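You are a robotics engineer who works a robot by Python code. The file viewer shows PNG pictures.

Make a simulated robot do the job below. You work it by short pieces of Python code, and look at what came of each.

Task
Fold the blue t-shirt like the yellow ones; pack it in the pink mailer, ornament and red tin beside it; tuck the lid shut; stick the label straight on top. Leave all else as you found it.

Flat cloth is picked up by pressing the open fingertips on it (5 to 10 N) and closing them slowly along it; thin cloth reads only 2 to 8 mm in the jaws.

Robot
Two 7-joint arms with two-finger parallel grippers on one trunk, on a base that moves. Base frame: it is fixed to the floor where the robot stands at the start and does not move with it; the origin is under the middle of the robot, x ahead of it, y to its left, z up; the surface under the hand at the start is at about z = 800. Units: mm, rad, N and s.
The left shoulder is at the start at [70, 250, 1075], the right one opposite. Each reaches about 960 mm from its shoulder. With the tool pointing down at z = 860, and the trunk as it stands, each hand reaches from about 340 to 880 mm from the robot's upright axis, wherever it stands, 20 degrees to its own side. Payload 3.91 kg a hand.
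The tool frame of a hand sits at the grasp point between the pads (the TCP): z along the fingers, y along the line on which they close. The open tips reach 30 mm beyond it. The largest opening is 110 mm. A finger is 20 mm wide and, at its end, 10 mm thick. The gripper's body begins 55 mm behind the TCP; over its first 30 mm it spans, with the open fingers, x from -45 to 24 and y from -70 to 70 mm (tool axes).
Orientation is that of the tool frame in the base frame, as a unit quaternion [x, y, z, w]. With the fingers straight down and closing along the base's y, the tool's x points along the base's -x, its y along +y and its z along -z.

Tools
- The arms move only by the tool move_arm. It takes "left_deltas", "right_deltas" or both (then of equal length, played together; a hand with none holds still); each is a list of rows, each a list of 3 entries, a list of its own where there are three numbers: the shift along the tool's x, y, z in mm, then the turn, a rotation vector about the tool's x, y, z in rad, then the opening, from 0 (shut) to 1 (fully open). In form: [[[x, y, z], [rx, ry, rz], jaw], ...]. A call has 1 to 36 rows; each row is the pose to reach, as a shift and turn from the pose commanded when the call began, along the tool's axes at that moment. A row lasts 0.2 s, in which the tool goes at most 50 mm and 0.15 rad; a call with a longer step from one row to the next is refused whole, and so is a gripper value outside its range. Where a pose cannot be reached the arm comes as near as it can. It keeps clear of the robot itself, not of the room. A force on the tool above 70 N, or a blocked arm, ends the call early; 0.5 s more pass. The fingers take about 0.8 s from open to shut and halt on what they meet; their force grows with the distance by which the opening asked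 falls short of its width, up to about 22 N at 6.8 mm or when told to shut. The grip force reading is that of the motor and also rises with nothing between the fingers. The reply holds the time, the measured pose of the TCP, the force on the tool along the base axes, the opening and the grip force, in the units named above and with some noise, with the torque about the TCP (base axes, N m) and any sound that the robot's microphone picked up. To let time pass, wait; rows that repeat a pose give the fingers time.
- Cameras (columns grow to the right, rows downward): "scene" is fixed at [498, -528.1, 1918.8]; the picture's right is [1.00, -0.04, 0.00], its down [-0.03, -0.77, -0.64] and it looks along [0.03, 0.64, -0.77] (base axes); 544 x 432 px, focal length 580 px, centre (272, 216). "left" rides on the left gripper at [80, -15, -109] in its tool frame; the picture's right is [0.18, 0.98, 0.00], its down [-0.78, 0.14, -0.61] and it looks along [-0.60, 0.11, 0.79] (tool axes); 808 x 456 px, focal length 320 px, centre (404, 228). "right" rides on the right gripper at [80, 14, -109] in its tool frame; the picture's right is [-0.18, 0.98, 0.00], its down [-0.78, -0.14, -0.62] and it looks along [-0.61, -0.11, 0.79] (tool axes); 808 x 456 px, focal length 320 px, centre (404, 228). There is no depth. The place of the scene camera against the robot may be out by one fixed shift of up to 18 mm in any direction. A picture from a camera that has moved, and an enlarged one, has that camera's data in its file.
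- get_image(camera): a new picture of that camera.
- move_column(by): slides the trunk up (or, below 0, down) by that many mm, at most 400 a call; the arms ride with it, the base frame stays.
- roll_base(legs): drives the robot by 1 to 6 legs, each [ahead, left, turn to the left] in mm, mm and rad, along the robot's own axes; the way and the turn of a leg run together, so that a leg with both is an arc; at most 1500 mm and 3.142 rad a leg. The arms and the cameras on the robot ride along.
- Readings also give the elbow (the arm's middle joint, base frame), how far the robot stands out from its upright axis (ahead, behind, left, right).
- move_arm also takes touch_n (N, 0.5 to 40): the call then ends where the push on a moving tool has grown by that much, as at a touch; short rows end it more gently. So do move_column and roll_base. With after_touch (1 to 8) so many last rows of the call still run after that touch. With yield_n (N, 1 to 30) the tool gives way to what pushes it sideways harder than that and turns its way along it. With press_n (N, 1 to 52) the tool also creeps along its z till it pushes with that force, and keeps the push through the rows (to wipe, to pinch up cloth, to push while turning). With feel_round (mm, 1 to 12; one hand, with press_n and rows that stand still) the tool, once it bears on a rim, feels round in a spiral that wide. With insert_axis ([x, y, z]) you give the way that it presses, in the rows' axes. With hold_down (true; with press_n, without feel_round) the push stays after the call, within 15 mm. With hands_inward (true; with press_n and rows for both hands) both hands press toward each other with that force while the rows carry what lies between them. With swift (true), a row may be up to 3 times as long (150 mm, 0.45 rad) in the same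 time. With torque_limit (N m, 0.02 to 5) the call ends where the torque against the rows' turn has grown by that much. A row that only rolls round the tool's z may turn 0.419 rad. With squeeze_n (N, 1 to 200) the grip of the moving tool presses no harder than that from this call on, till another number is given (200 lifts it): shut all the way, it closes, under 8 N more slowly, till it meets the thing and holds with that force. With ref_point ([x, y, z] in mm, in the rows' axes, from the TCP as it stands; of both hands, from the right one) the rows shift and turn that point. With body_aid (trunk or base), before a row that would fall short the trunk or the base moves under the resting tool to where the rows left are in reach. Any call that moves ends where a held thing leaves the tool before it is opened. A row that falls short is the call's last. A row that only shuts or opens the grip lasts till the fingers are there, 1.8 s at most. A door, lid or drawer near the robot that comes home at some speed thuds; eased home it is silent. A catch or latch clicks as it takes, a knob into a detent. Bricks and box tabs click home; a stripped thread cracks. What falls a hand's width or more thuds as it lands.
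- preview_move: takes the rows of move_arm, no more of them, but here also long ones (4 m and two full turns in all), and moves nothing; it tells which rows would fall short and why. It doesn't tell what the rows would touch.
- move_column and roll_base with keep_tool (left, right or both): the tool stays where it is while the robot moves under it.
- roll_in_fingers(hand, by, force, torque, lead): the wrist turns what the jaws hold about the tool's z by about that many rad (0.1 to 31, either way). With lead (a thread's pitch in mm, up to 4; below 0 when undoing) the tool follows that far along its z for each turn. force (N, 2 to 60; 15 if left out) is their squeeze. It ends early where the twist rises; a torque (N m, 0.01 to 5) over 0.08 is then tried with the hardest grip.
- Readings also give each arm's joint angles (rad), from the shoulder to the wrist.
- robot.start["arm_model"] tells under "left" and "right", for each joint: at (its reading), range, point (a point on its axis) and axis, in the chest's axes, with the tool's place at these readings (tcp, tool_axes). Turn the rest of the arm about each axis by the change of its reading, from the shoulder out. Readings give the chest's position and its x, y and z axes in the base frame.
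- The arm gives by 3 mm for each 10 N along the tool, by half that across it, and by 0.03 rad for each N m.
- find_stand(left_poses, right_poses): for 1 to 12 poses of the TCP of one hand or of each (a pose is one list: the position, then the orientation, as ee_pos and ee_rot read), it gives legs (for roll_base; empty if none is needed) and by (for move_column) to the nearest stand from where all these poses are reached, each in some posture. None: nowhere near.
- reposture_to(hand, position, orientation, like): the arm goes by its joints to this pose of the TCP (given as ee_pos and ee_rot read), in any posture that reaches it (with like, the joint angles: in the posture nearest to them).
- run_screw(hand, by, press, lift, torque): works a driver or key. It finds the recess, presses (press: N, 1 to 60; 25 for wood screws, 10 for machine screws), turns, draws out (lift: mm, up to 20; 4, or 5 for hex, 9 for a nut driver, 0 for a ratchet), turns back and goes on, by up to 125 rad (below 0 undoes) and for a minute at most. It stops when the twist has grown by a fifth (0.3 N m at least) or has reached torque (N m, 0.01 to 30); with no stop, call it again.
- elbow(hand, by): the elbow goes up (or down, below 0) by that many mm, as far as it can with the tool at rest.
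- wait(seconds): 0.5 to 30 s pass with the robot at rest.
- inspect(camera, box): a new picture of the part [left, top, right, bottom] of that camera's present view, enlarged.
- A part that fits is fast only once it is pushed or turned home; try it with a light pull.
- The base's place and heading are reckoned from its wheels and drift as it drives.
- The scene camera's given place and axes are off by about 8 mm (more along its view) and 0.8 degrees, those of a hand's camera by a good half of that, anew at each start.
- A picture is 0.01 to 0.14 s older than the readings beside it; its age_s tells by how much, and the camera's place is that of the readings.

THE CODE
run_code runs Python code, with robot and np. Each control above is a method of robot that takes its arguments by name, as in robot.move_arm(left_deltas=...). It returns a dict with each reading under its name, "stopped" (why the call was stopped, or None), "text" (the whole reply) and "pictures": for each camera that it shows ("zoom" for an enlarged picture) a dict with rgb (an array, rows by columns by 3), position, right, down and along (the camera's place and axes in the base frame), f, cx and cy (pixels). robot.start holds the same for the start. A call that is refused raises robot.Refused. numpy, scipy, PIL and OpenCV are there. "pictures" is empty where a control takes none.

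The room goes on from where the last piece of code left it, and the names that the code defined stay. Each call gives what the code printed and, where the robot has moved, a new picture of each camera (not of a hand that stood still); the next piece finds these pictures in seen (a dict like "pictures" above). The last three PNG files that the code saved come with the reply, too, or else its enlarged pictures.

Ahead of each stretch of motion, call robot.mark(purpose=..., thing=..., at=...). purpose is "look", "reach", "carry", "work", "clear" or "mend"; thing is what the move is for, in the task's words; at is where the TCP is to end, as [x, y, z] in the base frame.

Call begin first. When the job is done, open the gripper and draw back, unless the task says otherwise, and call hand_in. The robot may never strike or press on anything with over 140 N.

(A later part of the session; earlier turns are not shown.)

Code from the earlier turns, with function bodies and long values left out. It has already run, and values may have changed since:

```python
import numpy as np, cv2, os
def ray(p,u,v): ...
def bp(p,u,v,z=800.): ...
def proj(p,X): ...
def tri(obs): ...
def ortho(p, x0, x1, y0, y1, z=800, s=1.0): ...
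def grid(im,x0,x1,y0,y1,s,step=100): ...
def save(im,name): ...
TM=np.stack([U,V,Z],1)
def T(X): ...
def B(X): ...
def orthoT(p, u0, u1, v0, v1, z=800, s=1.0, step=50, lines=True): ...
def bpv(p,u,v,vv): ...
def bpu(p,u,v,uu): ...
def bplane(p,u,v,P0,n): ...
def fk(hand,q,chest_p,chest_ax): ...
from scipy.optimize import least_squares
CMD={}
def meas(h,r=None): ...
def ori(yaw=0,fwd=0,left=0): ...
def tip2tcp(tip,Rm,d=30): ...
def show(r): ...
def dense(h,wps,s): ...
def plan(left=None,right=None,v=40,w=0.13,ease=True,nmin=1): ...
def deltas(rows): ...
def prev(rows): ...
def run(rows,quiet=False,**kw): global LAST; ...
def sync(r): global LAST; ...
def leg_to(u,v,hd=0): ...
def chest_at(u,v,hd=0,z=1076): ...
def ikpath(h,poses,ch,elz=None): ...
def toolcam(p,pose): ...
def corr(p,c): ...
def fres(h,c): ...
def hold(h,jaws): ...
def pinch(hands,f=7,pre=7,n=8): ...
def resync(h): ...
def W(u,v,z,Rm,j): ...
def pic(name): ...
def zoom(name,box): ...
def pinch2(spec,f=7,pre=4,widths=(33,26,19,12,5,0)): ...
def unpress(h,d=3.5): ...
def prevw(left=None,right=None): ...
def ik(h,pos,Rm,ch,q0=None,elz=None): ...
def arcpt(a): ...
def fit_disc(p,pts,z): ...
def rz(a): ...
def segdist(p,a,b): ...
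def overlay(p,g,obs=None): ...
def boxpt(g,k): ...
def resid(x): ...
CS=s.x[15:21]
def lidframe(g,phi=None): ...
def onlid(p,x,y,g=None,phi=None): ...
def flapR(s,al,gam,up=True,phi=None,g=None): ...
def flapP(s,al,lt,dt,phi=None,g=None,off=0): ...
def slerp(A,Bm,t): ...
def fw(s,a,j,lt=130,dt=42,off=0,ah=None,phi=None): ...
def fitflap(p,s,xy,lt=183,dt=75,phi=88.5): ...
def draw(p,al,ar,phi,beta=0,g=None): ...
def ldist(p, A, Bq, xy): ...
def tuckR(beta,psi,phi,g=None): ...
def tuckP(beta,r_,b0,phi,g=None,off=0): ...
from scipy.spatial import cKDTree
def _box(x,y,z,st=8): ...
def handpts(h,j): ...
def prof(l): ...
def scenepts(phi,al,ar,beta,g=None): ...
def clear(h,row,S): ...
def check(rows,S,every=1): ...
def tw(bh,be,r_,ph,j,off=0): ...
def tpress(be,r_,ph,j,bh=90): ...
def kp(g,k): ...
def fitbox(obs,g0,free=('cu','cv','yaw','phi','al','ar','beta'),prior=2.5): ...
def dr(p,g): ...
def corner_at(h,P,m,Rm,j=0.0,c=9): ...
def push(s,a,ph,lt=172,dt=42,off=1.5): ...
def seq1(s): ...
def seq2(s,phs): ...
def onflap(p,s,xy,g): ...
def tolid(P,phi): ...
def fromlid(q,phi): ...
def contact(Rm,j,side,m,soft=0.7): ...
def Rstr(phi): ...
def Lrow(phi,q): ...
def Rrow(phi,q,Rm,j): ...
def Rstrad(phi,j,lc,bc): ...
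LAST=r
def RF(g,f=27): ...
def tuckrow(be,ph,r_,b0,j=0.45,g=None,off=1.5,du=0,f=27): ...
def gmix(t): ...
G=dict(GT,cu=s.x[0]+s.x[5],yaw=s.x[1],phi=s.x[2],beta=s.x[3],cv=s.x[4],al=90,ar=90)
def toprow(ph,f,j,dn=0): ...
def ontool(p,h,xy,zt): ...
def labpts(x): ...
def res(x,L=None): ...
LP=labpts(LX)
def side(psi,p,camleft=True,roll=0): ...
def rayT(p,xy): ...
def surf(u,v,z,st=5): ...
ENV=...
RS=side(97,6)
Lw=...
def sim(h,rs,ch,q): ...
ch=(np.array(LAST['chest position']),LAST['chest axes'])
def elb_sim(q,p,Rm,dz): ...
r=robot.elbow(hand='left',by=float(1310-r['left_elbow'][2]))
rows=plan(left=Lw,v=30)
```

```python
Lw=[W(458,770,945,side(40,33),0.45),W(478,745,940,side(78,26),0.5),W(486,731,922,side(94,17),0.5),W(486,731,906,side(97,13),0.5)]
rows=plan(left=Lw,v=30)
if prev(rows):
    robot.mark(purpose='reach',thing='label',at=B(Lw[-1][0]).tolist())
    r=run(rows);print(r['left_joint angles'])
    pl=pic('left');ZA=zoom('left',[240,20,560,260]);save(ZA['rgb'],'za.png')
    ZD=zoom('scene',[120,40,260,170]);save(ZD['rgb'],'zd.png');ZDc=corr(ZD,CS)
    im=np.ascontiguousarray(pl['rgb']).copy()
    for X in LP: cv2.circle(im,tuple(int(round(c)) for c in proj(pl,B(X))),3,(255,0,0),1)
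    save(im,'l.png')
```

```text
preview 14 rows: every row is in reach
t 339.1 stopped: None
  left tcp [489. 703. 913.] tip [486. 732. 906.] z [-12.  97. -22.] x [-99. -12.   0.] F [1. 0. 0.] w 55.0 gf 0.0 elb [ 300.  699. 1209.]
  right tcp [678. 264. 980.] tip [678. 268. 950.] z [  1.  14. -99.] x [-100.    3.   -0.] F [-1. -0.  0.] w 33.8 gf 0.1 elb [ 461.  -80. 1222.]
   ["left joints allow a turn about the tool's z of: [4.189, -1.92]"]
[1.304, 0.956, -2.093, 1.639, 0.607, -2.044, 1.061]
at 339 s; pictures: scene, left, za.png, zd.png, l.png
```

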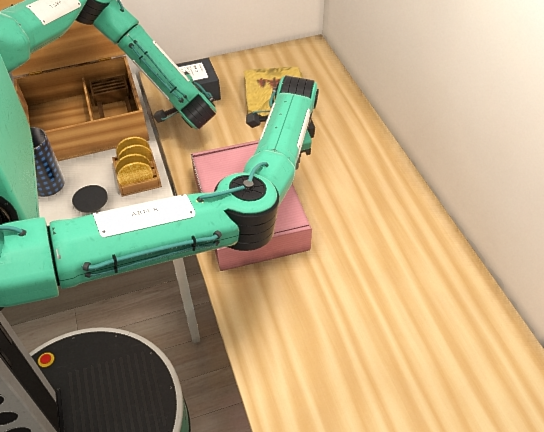

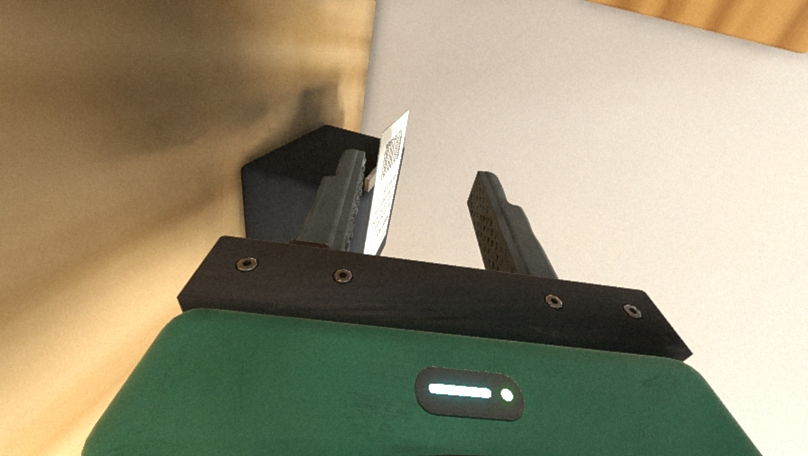

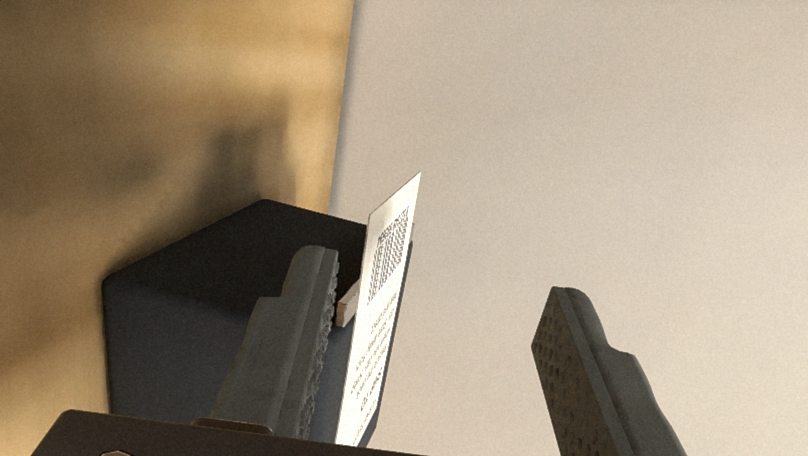

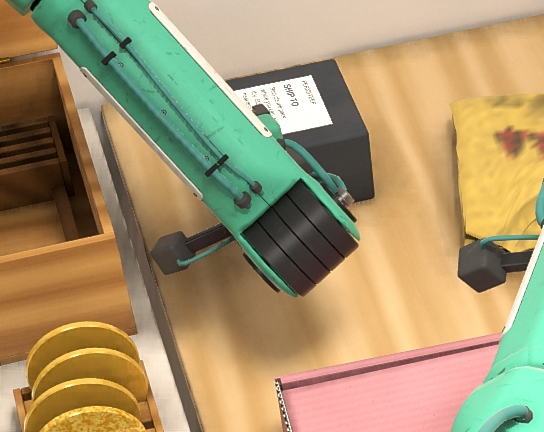

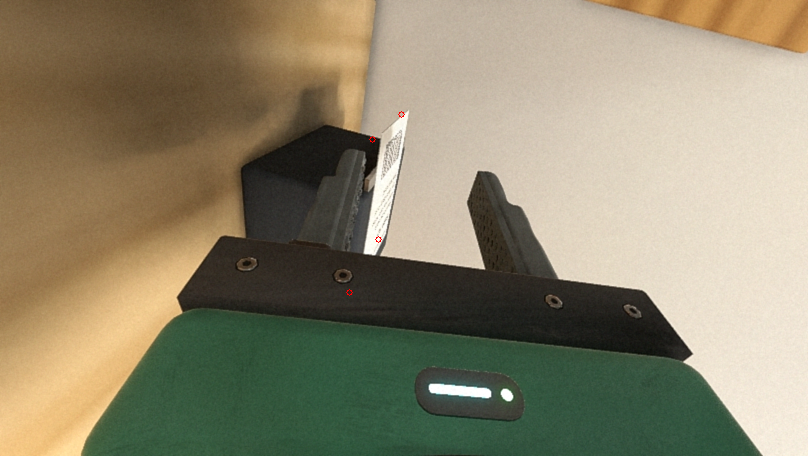

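```python
np.set_printoptions(suppress=True,precision=1,linewidth=200)
def res(o):
    P=LP+o;e=list(np.array(proj(ZA,B(P[0])))-(369,214))+list(np.array(proj(ZA,B(P[3])))-(421,173))
    e.append(ldist(ZA,P[0],P[1],(335,442)));e.append(ldist(ZA,P[3],P[2],(386,345)))
    return np.r_[np.array(e)/2,o/4]
s=least_squares(res,[0,0,0]);oo=s.x;print(oo,s.fun);LQ=LP+oo;print(LQ)
def onplane(p,xy,k,val):
    c,d=rayT(p,xy);return c+d*(val-c[k])/d[k]
for vv in (738,742): print('bar end',[onplane(ZA,xy,1,vv+oo[1]) for xy in ((338,302),(346,303),(337,326),(344,326))])
print('disp foot',onplane(ZA,(103,281),1,731+oo[1]),onplane(ZA,(264,200),1,848+oo[1]))
q,Rm=meas('left');print('finger corners px',[np.round(proj(ZA,q+Rm@np.array([x,y,30]))) for y in (-27.5,27.5) for x in (10,-10)])
```

```text
[-3.7  2.6  4.5] [ 0.8  0.8 -0.2 -0.7 -0.9 -0.1 -0.9  0.6  1.1]
[[473.8 753.3 879.7]
 [588.2 754.4 879.7]
 [587.4 830.6 879.7]
 [473.  829.4 879.7]]
bar end [array([496.9, 740.6, 877.2]), array([496.6, 740.6, 879.6]), array([504.5, 740.6, 878. ]), array([503.8, 740.6, 880.1])]
bar end [array([498.7, 744.6, 876.2]), array([498.3, 744.6, 878.6]), array([506.4, 744.6, 877. ]), array([505.8, 744.6, 879.1])]
disp foot [507.4 733.6 807.6] [506.3 850.6 807.6]
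finger corners px [array([337., 250.]), array([330., 319.]), array([549., 286.]), array([527., 349.])]
at 339 s; pictures: none, as the robot has not moved
```

```python
RS=side(97,6.5)
Lw=[W(484.5,738,888,side(97,9),0.42),W(482,756,882.5,RS,0.32),W(480,773,880,RS,0.24)]
rows=plan(left=Lw,v=12,w=0.05)
if prev(rows):
    robot.mark(purpose='reach',thing='label',at=B(Lw[-1][0]).tolist())
    r=run(rows,touch_n=5)
    ZB_=zoom('left',[280,60,520,260]);save(ZB_['rgb'],'zb.png')
    if not r['stopped']:
        r=run({'left':hold('left',[0.1,0.0,0.0])},squeeze_n=20);print(r['left_ft_torque'],r['left_joint angles'])
    ZA=zoom('left',[280,60,520,260]);save(ZA['rgb'],'za.png')
    ZD=zoom('scene',[120,40,260,170]);save(ZD['rgb'],'zd.png')
```

```text
preview 7 rows: every row is in reach
t 342.0 stopped: None
  left tcp [483.4 743.3 883. ] tip [479.8 772.9 879.6] z [-12.  99. -11.] x [-99. -12.   1.] F [0.7 0.2 0. ] w 28.0 gf 0.1 elb [ 302.1  693.5 1193.1]
  right tcp [677.8 263.9 979.8] tip [678.1 268.1 950.1] z [  1.  14. -99.] x [-100.    3.   -0.] F [-0.5 -0.4 -0.1] w 33.8 gf 0.2 elb [ 461.5  -80.1 1222.1]
   ["left joints allow a turn about the tool's z of: [4.189, -1.92]"]
t 342.9 stopped: None
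  left tcp [483.3 743.  882.7] tip [479.7 772.6 879.5] z [-12.  99. -11.] x [-99. -12.   0.] F [ 0.3 -1.4  0.7] w 0.0 gf 22.0 elb [ 303.   693.3 1191.9]
  right tcp [677.8 263.7 979.9] tip [678.  267.9 950.2] z [  1.  14. -99.] x [-100.    3.   -0.] F [-0.5 -0.3 -0.1] w 33.8 gf 0.0 elb [ 461.5  -80.1 1222.1]
   ["left joints allow a turn about the tool's z of: [4.189, -1.92]"]
[-0.02, -0.06, 0.16] [1.248, 0.929, -2.162, 1.497, 0.55, -1.998, 1.075]
at 343 s; pictures: scene, left, zb.png, za.png, zd.png
```

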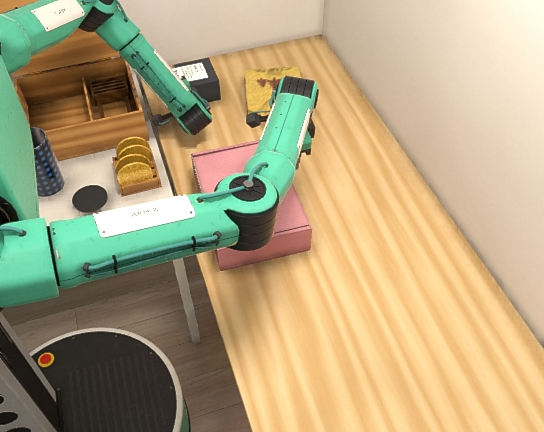

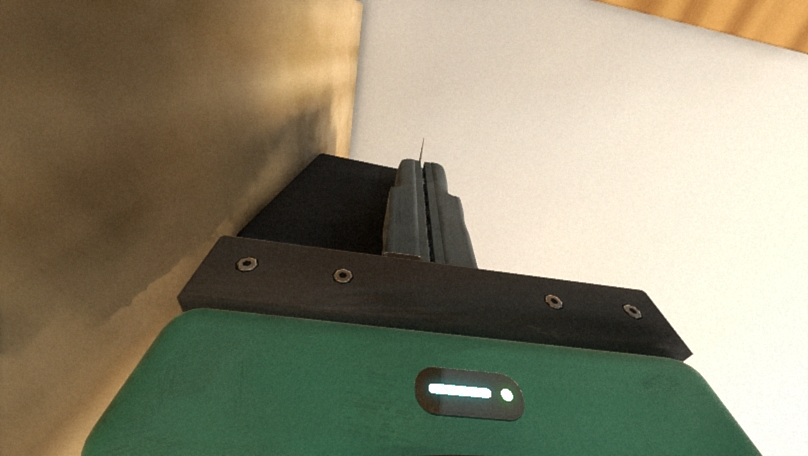

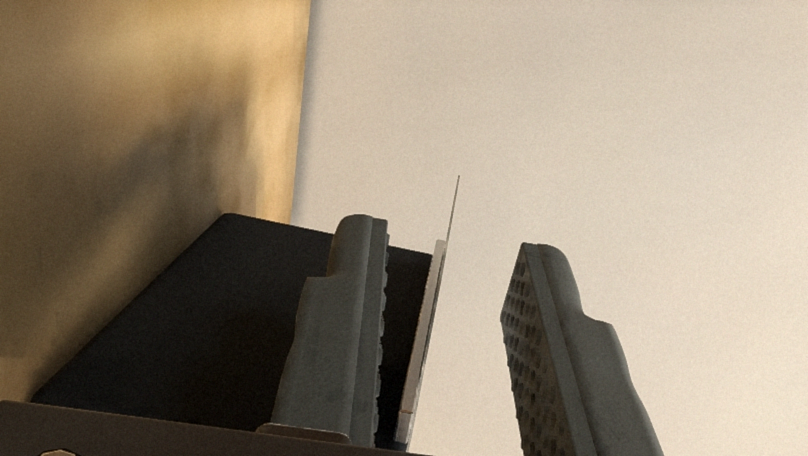

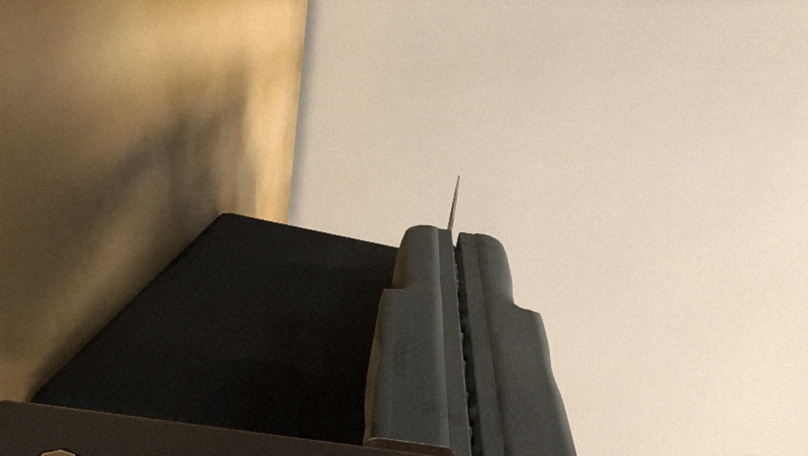

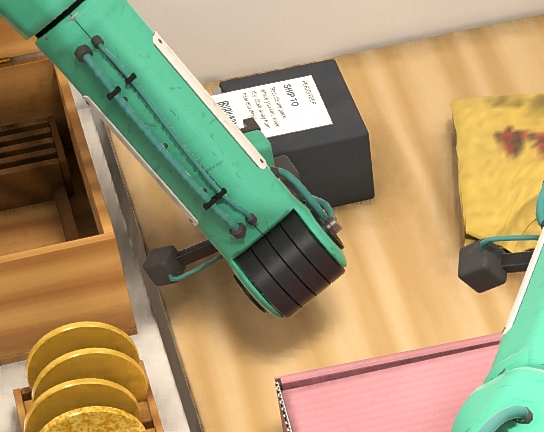

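```python
Lw=[W(480.5,773,895,side(97,7.5),0),W(483,773,915,side(96,9),0),W(487,772,935,side(95,11),0)]
rows=plan(left=Lw,v=12,w=0.05)
if prev(rows):
    robot.mark(purpose='work',thing='label',at=B(Lw[-1][0]).tolist())
    r=run(rows,touch_n=8);print(r['left_ft_torque'],r['left_joint angles'])
    ZA=zoom('left',[280,60,520,260]);save(ZA['rgb'],'za.png')
    ZD=zoom('scene',[120,20,260,150]);save(ZD['rgb'],'zd.png')
```

```text
preview 7 rows: every row is in reach
t 345.7 stopped: None
  left tcp [488.8 742.1 939.7] tip [486.3 771.5 934. ] z [ -8.  98. -19.] x [-100.   -8.    1.] F [ 0.7 -0.2 -0.2] w 0.0 gf 22.1 elb [ 276.5  719.9 1230.2]
  right tcp [677.6 263.8 979.9] tip [677.9 268.  950.2] z [  1.  14. -99.] x [-100.    3.   -0.] F [-0.4  0.  -0.2] w 33.8 gf 0.0 elb [ 461.5  -80.1 1222.1]
   ["left joints allow a turn about the tool's z of: [4.014, -2.094]"]
[-0.01, -0.03, 0.05] [1.372, 1.042, -2.135, 1.669, 0.517, -2.011, 0.97]
at 346 s; pictures: scene, left, za.png, zd.png
```

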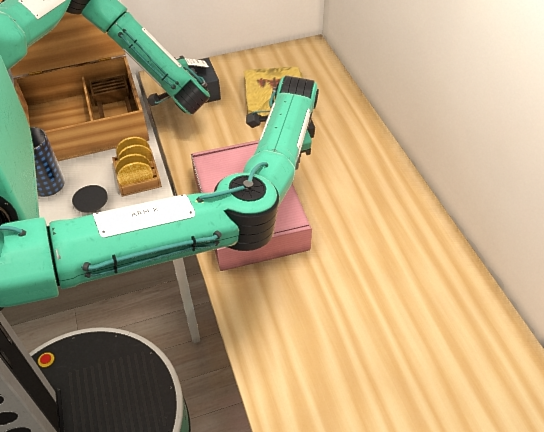

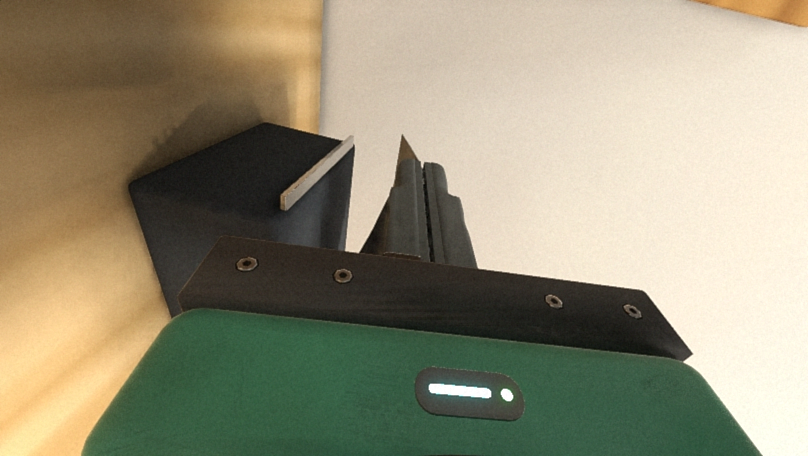

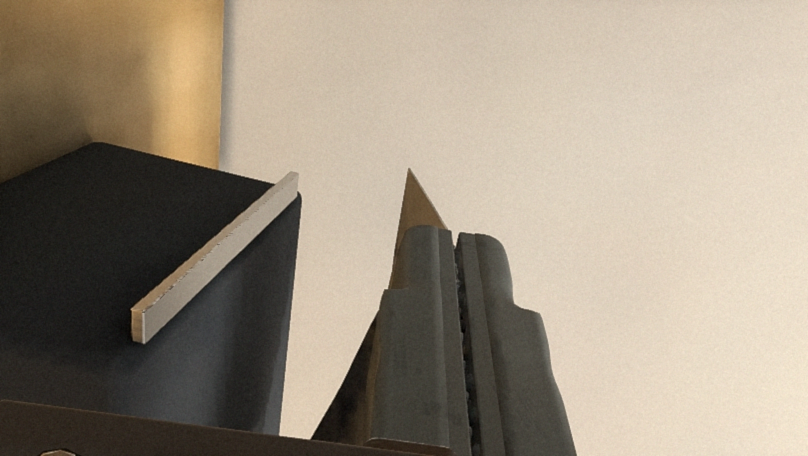

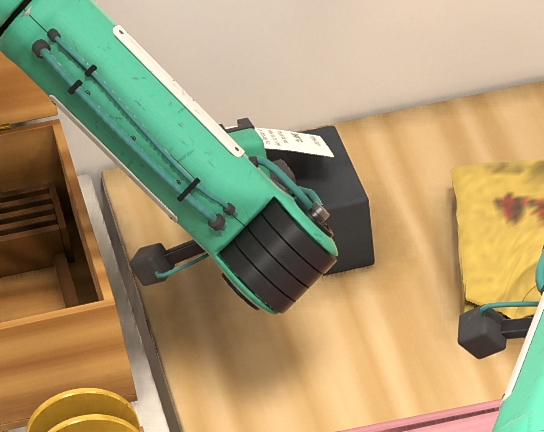

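```python
Lw=[W(500,715,966,side(80,13),0),W(532,520,978,side(38,15),0),W(551,329,962,side(5,15),0)]
RV=rz(-1.5)@ori(-90,0,45);R1=CMD['right'][1]
Rw=[W(655,245,962,slerp(R1,RV,0.3),0.3),W(600,200,962,slerp(R1,RV,0.8),0.3),W(572,186,955,RV,0.3)]
rows=plan(left=Lw,right=Rw,v=32,w=0.11)
np.set_printoptions(suppress=True,precision=0,linewidth=200)
check(rows,ENV,every=4)
if prev(rows):
    robot.mark(purpose='carry',thing='label',at=B(Lw[-1][0]).tolist())
    r=run(rows);print(r['left_joint angles'])
    pl=pic('left');pr=pic('right')
    ZS=zoom('scene',[170,110,330,270]);ZSc=corr(ZS,CS);save(ZS['rgb'],'z.png')
```

```text
left 0 [488. 769. 938.] {'fing': (51, 'bar'), 'body': (56, 'disp'), 'cam': (16, 'chest')}
left 4 [498. 724. 964.] {'fing': (81, 'disp'), 'body': (75, 'chest'), 'cam': (45, 'chest')}
left 8 [513. 646. 974.] {'fing': (119, 'chest'), 'body': (67, 'mailer'), 'cam': (69, 'chest')}
left 12 [530. 535. 978.] {'fing': (101, 'mailer'), 'body': (45, 'mailer'), 'cam': (95, 'rack')}
left 16 [545. 399. 970.] {'fing': (72, 'mailer'), 'body': (38, 'mailer'), 'cam': (88, 'rack')}
left 19 [551. 329. 962.] {'fing': (64, 'mailer'), 'body': (30, 'mailer'), 'cam': (78, 'mailer')}
right 0 [676. 266. 951.] {'fing': (60, 'mailer'), 'body': (138, 'mailer'), 'cam': (180, 'mailer')}
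right 4 [658. 248. 962.] {'fing': (66, 'mailer'), 'body': (130, 'mailer'), 'cam': (193, 'mailer')}
right 8 [632. 225. 963.] {'fing': (66, 'mailer'), 'body': (116, 'mailer'), 'cam': (194, 'mailer')}
right 12 [603. 202. 962.] {'fing': (66, 'mailer'), 'body': (108, 'mailer'), 'cam': (191, 'mailer')}
right 16 [581. 189. 958.] {'fing': (63, 'mailer'), 'body': (102, 'mailer'), 'cam': (184, 'mailer')}
right 19 [572. 186. 955.] {'fing': (61, 'mailer'), 'body': (99, 'mailer'), 'cam': (180, 'mailer')}
preview 20 rows: every row is in reach
t 350.2 stopped: None
  left tcp [521. 327. 968.] tip [550. 329. 960.] z [ 96.   9. -26.] x [ -9. 100.   0.] F [ 1.  0. -0.] w 0.0 gf 22.4 elb [ 361.  635. 1183.]
  right tcp [571. 165. 977.] tip [572. 186. 956.] z [  2.  70. -71.] x [ 2. 71. 70.] F [-0. -0. -0.] w 33.8 gf 0.0 elb [ 391. -307. 1143.]
   ["left joints allow a turn about the tool's z of: [3.84, -4.363]", "right joints allow a turn about the tool's z of: [5.061, -2.443]"]
[1.274, 0.724, -2.133, 2.222, -0.361, -1.676, 0.454]
at 350 s; pictures: scene, right, left, z.png
```

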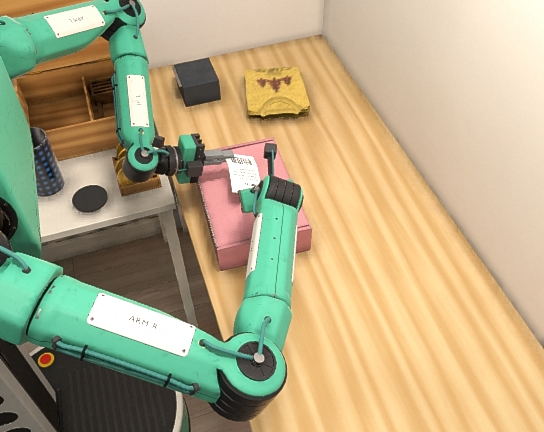

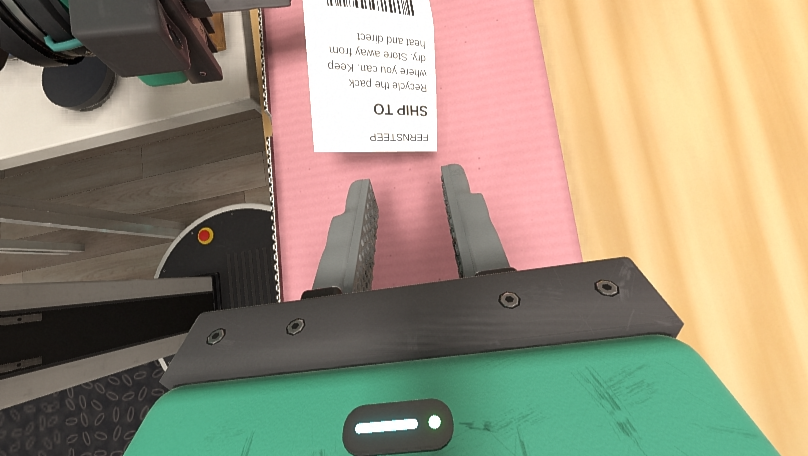

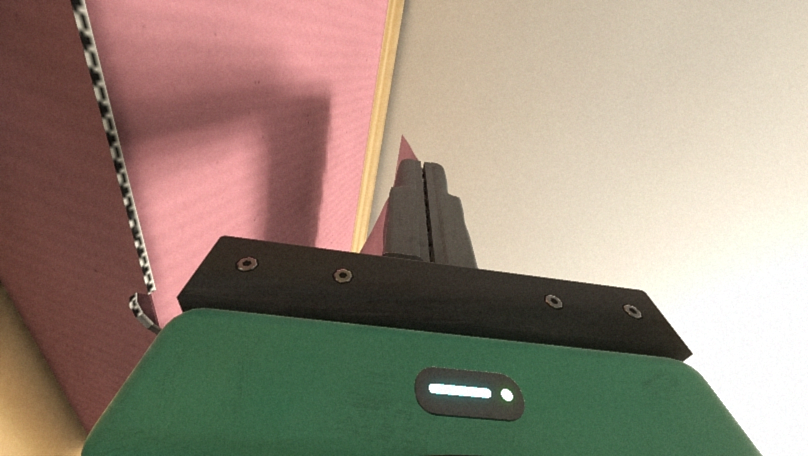

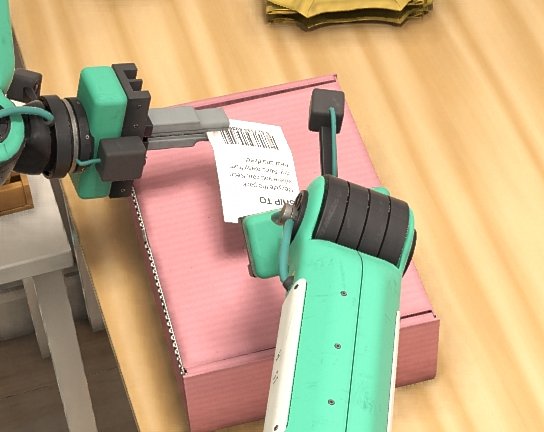

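```python
np.set_printoptions(suppress=True,precision=1,linewidth=200)
ZR=zoom('right',[240,0,600,300]);save(ZR['rgb'],'zr.png')
ZS2=zoom('scene',[215,140,275,200]);save(ZS2['rgb'],'zs.png')
G8=fitbox([(ZSc,dict(rfr=(182,375),rbr=(438,318),rbl=(335,74),bbr=(437,378)))],dict(G,phi=0),free=('cu','cv','yaw'))
save(dr(pr,dict(G8,beta=90)),'r.png')
```

```text
{'cu': 573.1, 'cv': 276.7, 'yaw': -2.6} offs [-0.  -0.   2.1] rms 0.8
at 350 s; pictures: zr.png, zs.png, r.png
```

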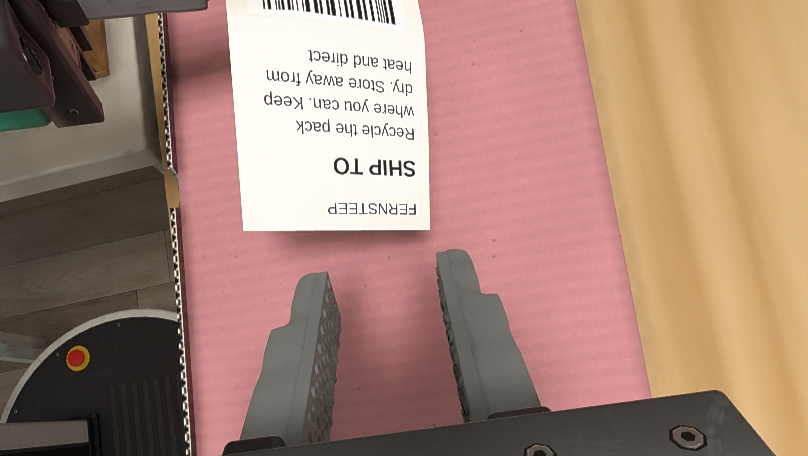

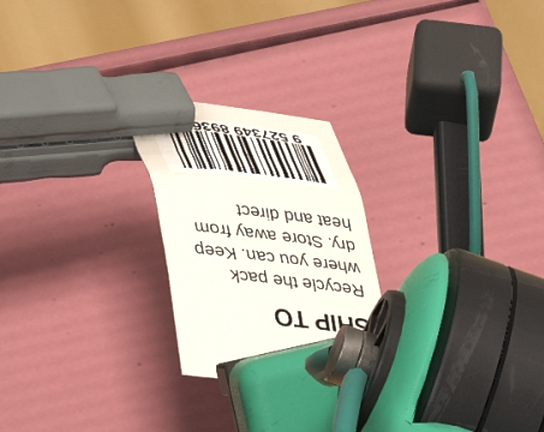

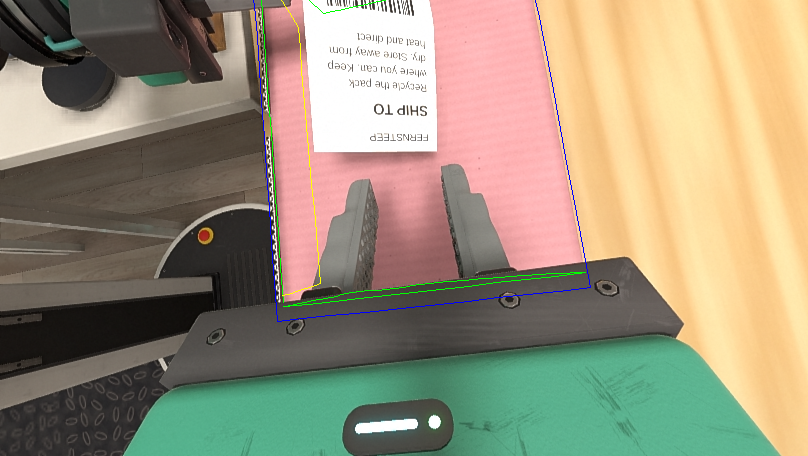

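```python
def chain(x):
    # x: near barcode corner(3), yaw, tilt(width axis, down to +u), roll(first strip), 3 hinge angles
    w=rz(x[3])@np.array([np.cos(np.radians(x[4])),0,-np.sin(np.radians(x[4]))]);a0=rz(x[3])@np.array([0,-1.,0]);dn=np.cross(w,a0)
    if dn[2]>0: dn=-dn
    P=[np.array(x[:3])];an=x[5]
    for k in range(4):
        P.append(P[-1]+28.6*(np.cos(np.radians(an))*a0+np.sin(np.radians(an))*dn))
        if k<3: an+=x[6+k]
    P=np.array(P);return P,P+76.2*w
ZS2c=corr(ZS2,CS)
def res(x):
    N_,F_=chain(x);oR=x[9:12];oS=x[12:15];e=[]
    e+=list(np.array(proj(ZR,B(N_[4]+oR)))-(243,231))+list(np.array(proj(ZR,B(F_[4]+oR)))-(430,230))+list(0.3*(np.array(proj(ZR,B(F_[1]+oR)))-(425,40)))
    e+=[ldist(ZR,N_[0]+oR,N_[1]+oR,(226,0)),ldist(ZR,F_[0]+oR,F_[1]+oR,(419,0)),ldist(ZR,F_[1]+oR,F_[2]+oR,(425,40))]
    for X,xy,wt in ((F_[0],(331,121),.5),(N_[1],(153,180),.25),(F_[1],(353,170),.25),(N_[4],(181,376),.5)): e+=list(wt*(np.array(proj(ZS2c,B(X+oS)))-xy))
    e+=list(np.array(proj(pl,B(F_[0])))-(402,135))
    return np.r_[e,oR/3,oS/3,(N_[0]-[530.5,333.5,965])/3,(x[7]-0.45*x[6])/4,(x[8]-0.1*x[6])/3]
s=least_squares(res,[530.5,333.5,965,-2,15,0,15,7,2,0,0,0,0,0,0]);XL=s.x;print(XL,'\n',s.fun)
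N_,F_=chain(XL);print(N_,'\n',F_)
for nm,a,b_ in (('back',(577,0),(651,398)),('front',(160,15),(186,455))):
    A_,B_=onplane(ZR,a,2,887),onplane(ZR,b_,2,887);print(nm,A_,B_,'yaw',np.degrees(np.arctan2(-(A_-B_)[0],(A_-B_)[1])))
for nm,a,b_ in (('scene left',(335,74),(200,104)),('scene right',(438,318),(182,375)),('scene front',(133,192),(182,375))):
    A_,B_=onplane(ZSc,a,2,887),onplane(ZSc,b_,2,887);d=A_-B_;print(nm,A_,B_,(np.degrees(np.arctan2(d[1],d[0]))+45)%90-45)
```

```text
[535.6 336.6 964.2  -4.   21.    2.6   2.4   5.6   1.8   0.4  -4.1  -8.7  -0.2  -1.   -3.7] 
 [-0.2  0.8  1.8  0.6 -1.2 -5.9  1.2 -0.1 -2.5  2.3  0.2 -3.5 -4.7  0.2  3.  -0.6  0.5 -1.   0.4  0.1 -1.4 -2.9 -0.1 -0.3 -1.2  1.7  1.  -0.3  1.1  0.5]
[[535.6 336.6 964.2]
 [533.1 308.1 963. ]
 [530.3 279.8 960.7]
 [526.4 251.9 955.7]
 [522.2 224.2 950. ]] 
 [[606.6 331.6 936.9]
 [604.1 303.2 935.7]
 [601.2 274.8 933.3]
 [597.4 246.9 928.4]
 [593.2 219.2 922.7]]
back [682.9 322.3 887. ] [673.8 131.  887. ] yaw -2.7147108614081294
front [473.1 373.6 887. ] [459.4 139.4 887. ] yaw -3.357208463531733
scene left [689.5 430.1 887. ] [554.1 431.2 887. ] -0.45079858833386055
scene right [675.1 113.4 887. ] [454.6 124.1 887. ] -2.7764318091778577
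scene front [465.9 338.8 887. ] [454.6 124.1 887. ] -3.016839123669854
at 350 s; pictures: none, as the robot has not moved
```

```python
ZL9=zoom('left',[0,0,450,456]);save(ZL9['rgb'],'zl.png')
def res(x):
    g=dict(G8,cu=x[0],z0=x[1],yaw=x[2],cv=x[3]);e=[]
    for xy in [(72,0),(145,290)]: e.append(ldist(pl,boxpt(g,'rfl'),boxpt(g,'rfr'),xy))
    for xy in [(388,0),(353,250)]: e.append(ldist(pl,boxpt(g,'rbl')+[0,0,2],boxpt(g,'rbr')+[0,0,2],xy))
    for xy in [(0,282),(87,425)]: e.append(0.5*ldist(pl,boxpt(g,'bfl'),boxpt(g,'bfr'),xy))
    e.append((x[3]-279)/3);e.append((x[2]+2.9)/0.5)
    return e
s=least_squares(res,[573,802,-2.9,277]);print(s.x,s.fun);GL=dict(G8,cu=s.x[0],z0=s.x[1],yaw=s.x[2],cv=s.x[3])
print('notch left end',onplane(pl,(147,292),2,GL['z0']+82))
save(dr(pl,dict(GL,beta=90)),'l.png')
```

```text
[574.9 805.5  -2.2 279. ] [-1.1  3.9 -0.3 -2.3 -1.3 -2.8 -0.   1.5]
notch left end [464.7 297.9 887.5]
at 350 s; pictures: zl.png, l.png
```

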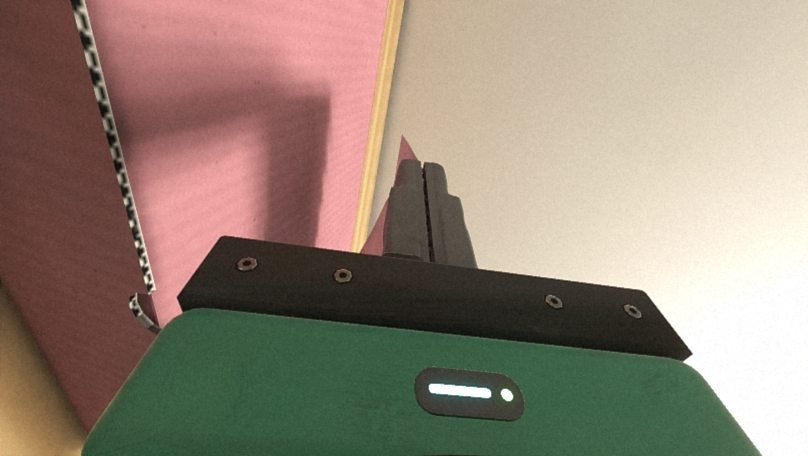

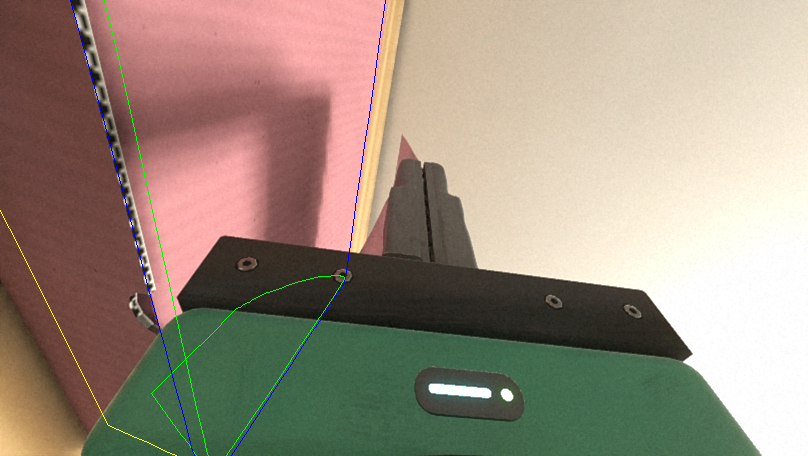

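```python
def labR(yaw,tilt,roll,k=6.4):
    w=rz(yaw)@np.array([np.cos(np.radians(tilt)),0,-np.sin(np.radians(tilt))]);a0=rz(yaw)@np.array([0,-1.,0]);dn=np.cross(w,a0);dn*=-np.sign(dn[2])
    a=np.cos(np.radians(roll))*a0+np.sin(np.radians(roll))*dn;k=np.radians(k)
    z=np.cos(k)*w-np.sin(k)*a;x=-np.cos(k)*a-np.sin(k)*w;return TM@np.c_[x,np.cross(z,x),z]
Pm=_box((-110,110),(-158,158),(0,84),3)@rz(GL['yaw']).T+[GL['cu'],GL['cv'],GL['z0']];EM={'mailer':cKDTree(Pm),'table':ENV['table'],'rack':ENV['rack']}
RLa=labR(-2.2,8,10)
print(clear('left',W(549,330,915,RLa,0),EM),clear('left',W(549,330,920,RLa,0.15),EM))
rows=plan(left=[W(549,330,941,RLa,0)],v=12,w=0.06)
if prev(rows):
    robot.mark(purpose='carry',thing='label',at=B(W(549,330,915,RLa,0)[0]).tolist())
    r=run(rows)
    pl=pic('left');pr=pic('right');ZR=zoom('right',[240,0,600,300]);save(ZR['rgb'],'zr.png')
    ZS2=zoom('scene',[205,135,285,215]);save(ZS2['rgb'],'zs.png')
    save(orthoT(pr,450,700,130,360,895,3,20),'o.png')
```

```text
{'fing': (9, 'mailer'), 'body': (2, 'mailer'), 'cam': (37, 'rack')} {'fing': (7, 'mailer'), 'body': (3, 'mailer'), 'cam': (42, 'rack')}
preview 6 rows: every row is in reach
t 352.2 stopped: None
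  left tcp [518.7 328.  942.7] tip [548.4 330.1 938.9] z [ 99.   7. -13.] x [-5. 98. 19.] F [ 0.6 -0.3  0.2] w 0.0 gf 21.9 elb [ 347.5  632.8 1145.9]
  right tcp [571.5 164.5 976.8] tip [572.1 185.7 955.5] z [  2.  70. -71.] x [ 2. 71. 70.] F [-0.2 -0.4 -0.2] w 33.8 gf 0.1 elb [ 391.2 -307.4 1143.1]
   ["left joints allow a turn about the tool's z of: [3.665, -4.538]"]
at 352 s; pictures: scene, left, zr.png, zs.png, o.png
```

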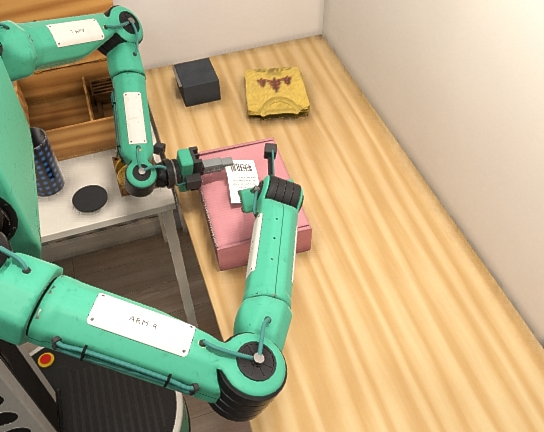

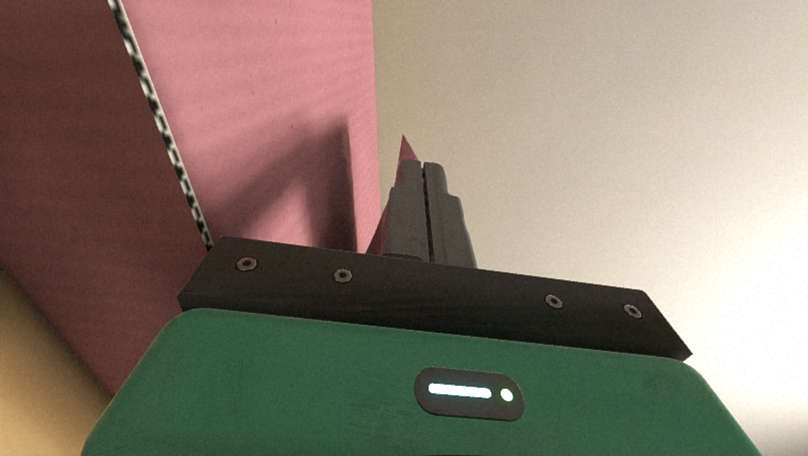

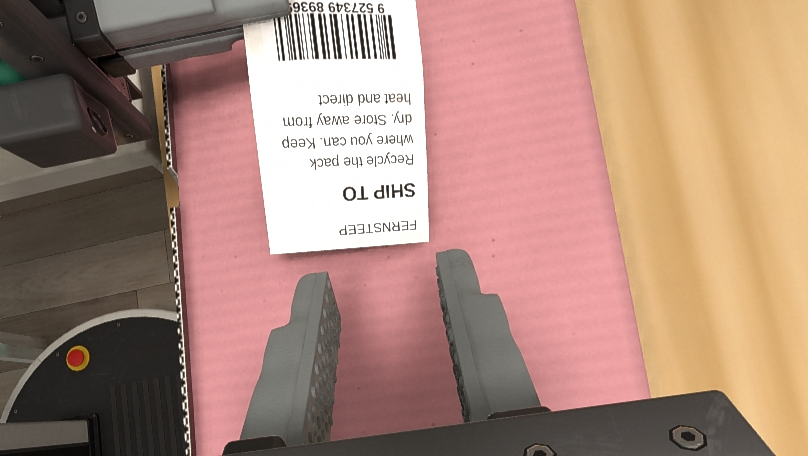

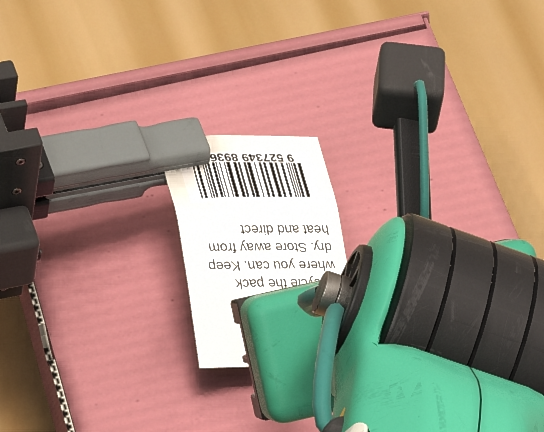

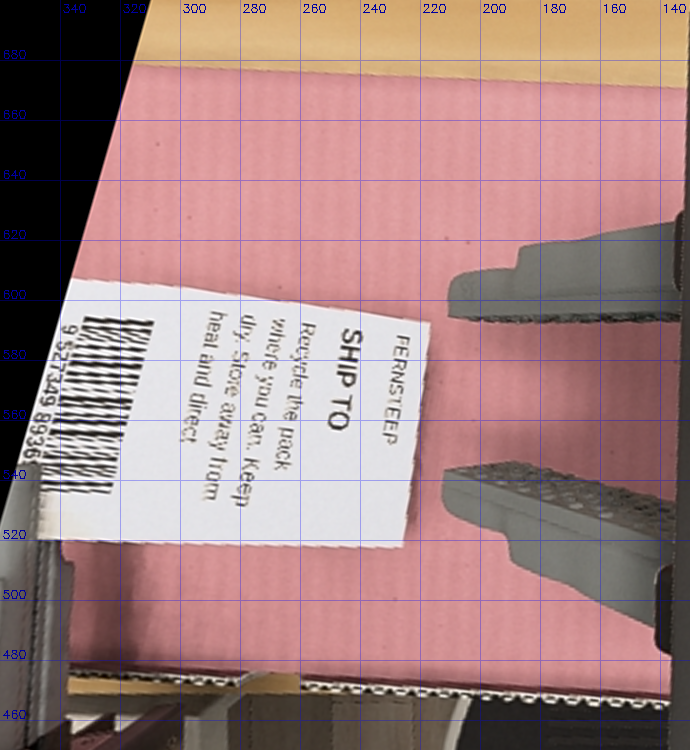

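```python
RLb=labR(-2.2,7,11)
rows=plan(left=[W(547,331,928,RLb,0),W(546,333,915,RLb,0)],v=8,w=0.05)
if prev(rows):
    r=run(rows,touch_n=3)
    pl=pic('left');pr=pic('right');ZR=zoom('right',[240,0,600,300]);save(ZR['rgb'],'zr.png')
    ZS2=zoom('scene',[205,135,285,215]);save(ZS2['rgb'],'zs.png')
    save(orthoT(pr,450,700,130,360,887,3,20),'o.png')
```

```text
preview 6 rows: every row is in reach
t 353.8 stopped: None
  left tcp [515.2 331.6 916.2] tip [545.  333.8 913. ] z [ 99.   7. -11.] x [-5. 98. 21.] F [ 0.9 -0.3  0.1] w 0.0 gf 22.2 elb [ 332.2  634.3 1121. ]
  right tcp [571.6 164.5 976.8] tip [572.1 185.6 955.5] z [  2.  70. -71.] x [ 2. 71. 70.] F [-0.1 -0.5 -0.2] w 33.8 gf 0.0 elb [ 391.2 -307.4 1143.1]
   ["left joints allow a turn about the tool's z of: [3.665, -4.363]"]
at 354 s; pictures: scene, left, zr.png, zs.png, o.png
```

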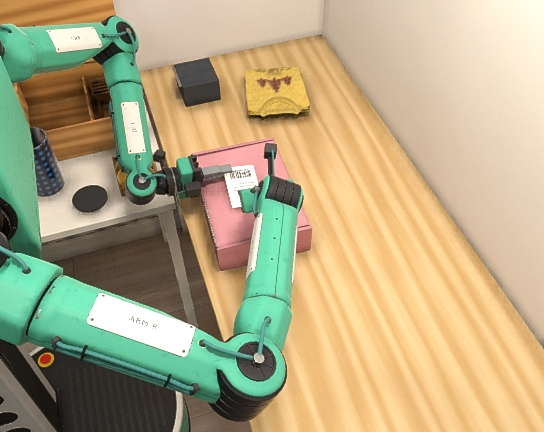

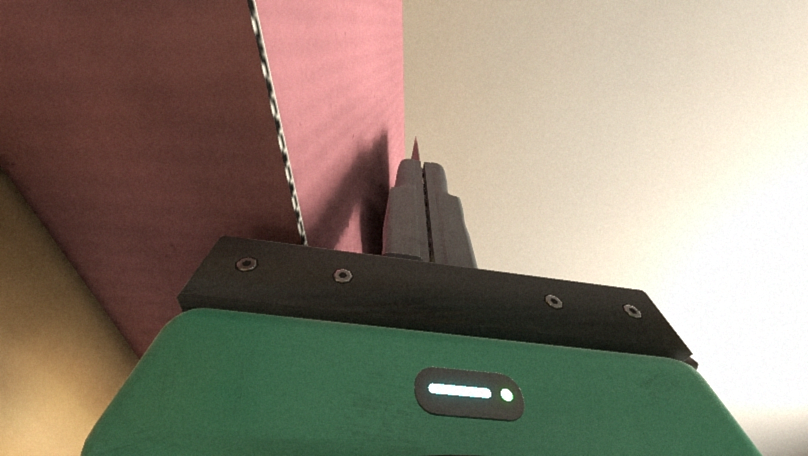

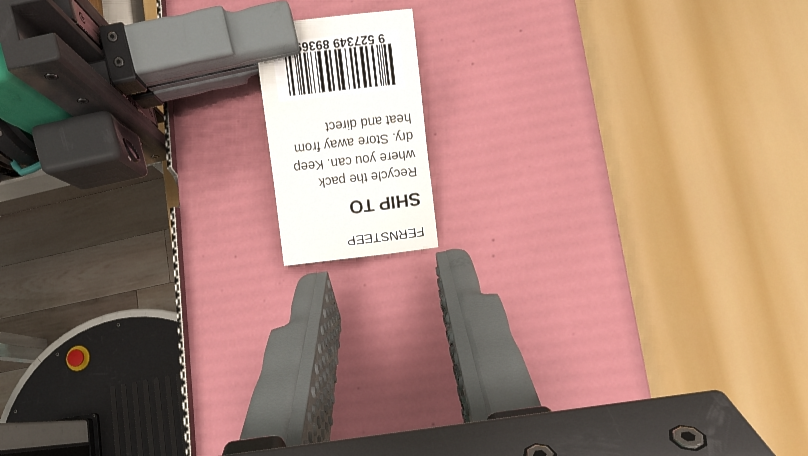

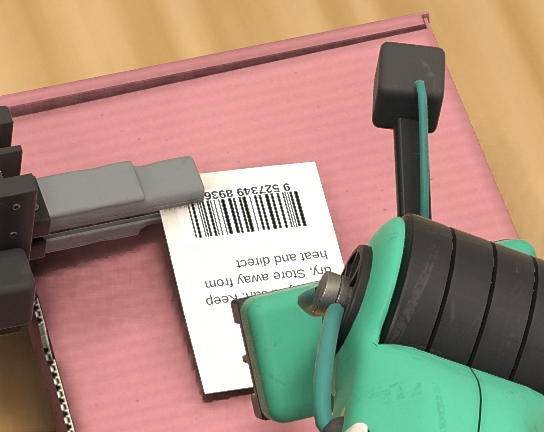

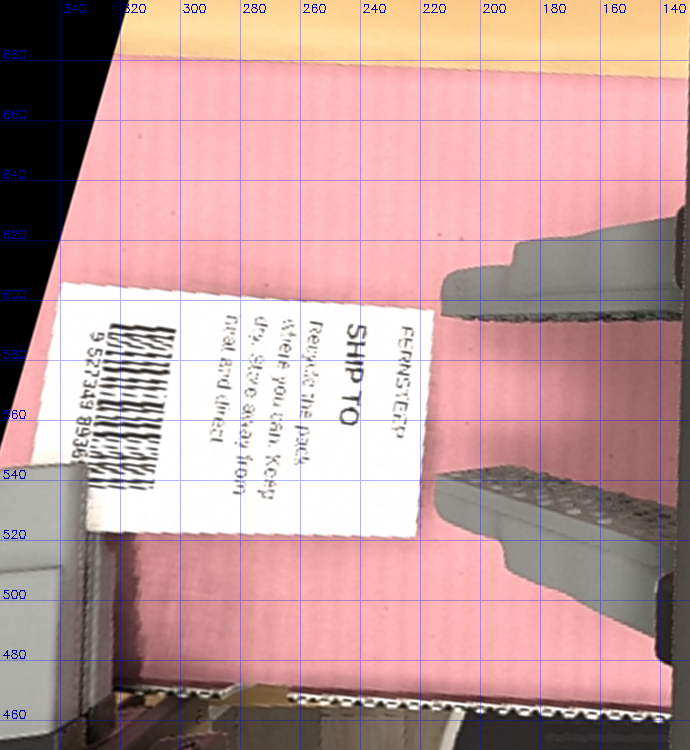

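```python
RPz=rz(-3)@ori(-90,0,28);upv=np.array([0,0,1.])
def rub(a,c,z,j):
    """lower fingertip edge at a (along the label from its free end), c (across), height z"""
    P=np.array([559.2,217.5,z])+rz(-3)@[c,a,0]
    return (P-TM.T@RPz@np.array([-9,0,29.5]),RPz,j)
Rw=[rub(8,0,912,0.41),rub(12,0,897,0.41)]
robot.mark(purpose='work',thing='label',at=B(rub(12,0,886,0.41)[0]).tolist())
rows=plan(right=Rw,v=20,w=0.1);r=run(rows,quiet=True)
r=run(plan(right=[rub(12,0,878,0.41)],v=4,ease=False),touch_n=4)
p,Rm=meas('right');print('contact edge',T(p)+TM.T@Rm@np.array([-9,0,29.5]))
r=robot.wait(seconds=0.5);LAST=r;print(T(r['right_force']),T(r['left_force']))
pr=pic('right');save(zoom('right',[240,0,600,300])['rgb'],'zr.png');save(zoom('scene',[205,135,285,215])['rgb'],'zs.png')
```

```text
resync right 7.5 0.005
t 357.1 stopped: stopped in row 5 (right hand): the force on the tool changed by as much as was asked; the commanded pose now lies on the row's line, as far along as the tool got
  left tcp [515.3 331.8 916.3] tip [545. 334. 913.] z [ 99.   7. -11.] x [-5. 98. 20.] F [ 0.7 -0.8  0.2] w 0.0 gf 22.0 elb [ 332.5  634.3 1121.1]
  right tcp [559.  224.  915.7] tip [559.6 238.  889.2] z [  2.  47. -88.] x [ 5. 88. 47.] F [-0.  -0.1  0.1] w 43.8 gf 0.1 elb [ 430.9 -220.1 1149.1]
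   ["right joints allow a turn about the tool's z of: [3.84, -2.618]", "stopped in row 5 (right hand): the force on the tool changed by as much as was asked; the commanded pose now lies on the row's line, as far along as the tool got"]
contact edge [559.1 229.8 885.4]
[-0.3 -0.2 -0.3] [ 0.7 -0.4  0. ]
at 358 s; pictures: scene, right, zr.png, zs.png
```

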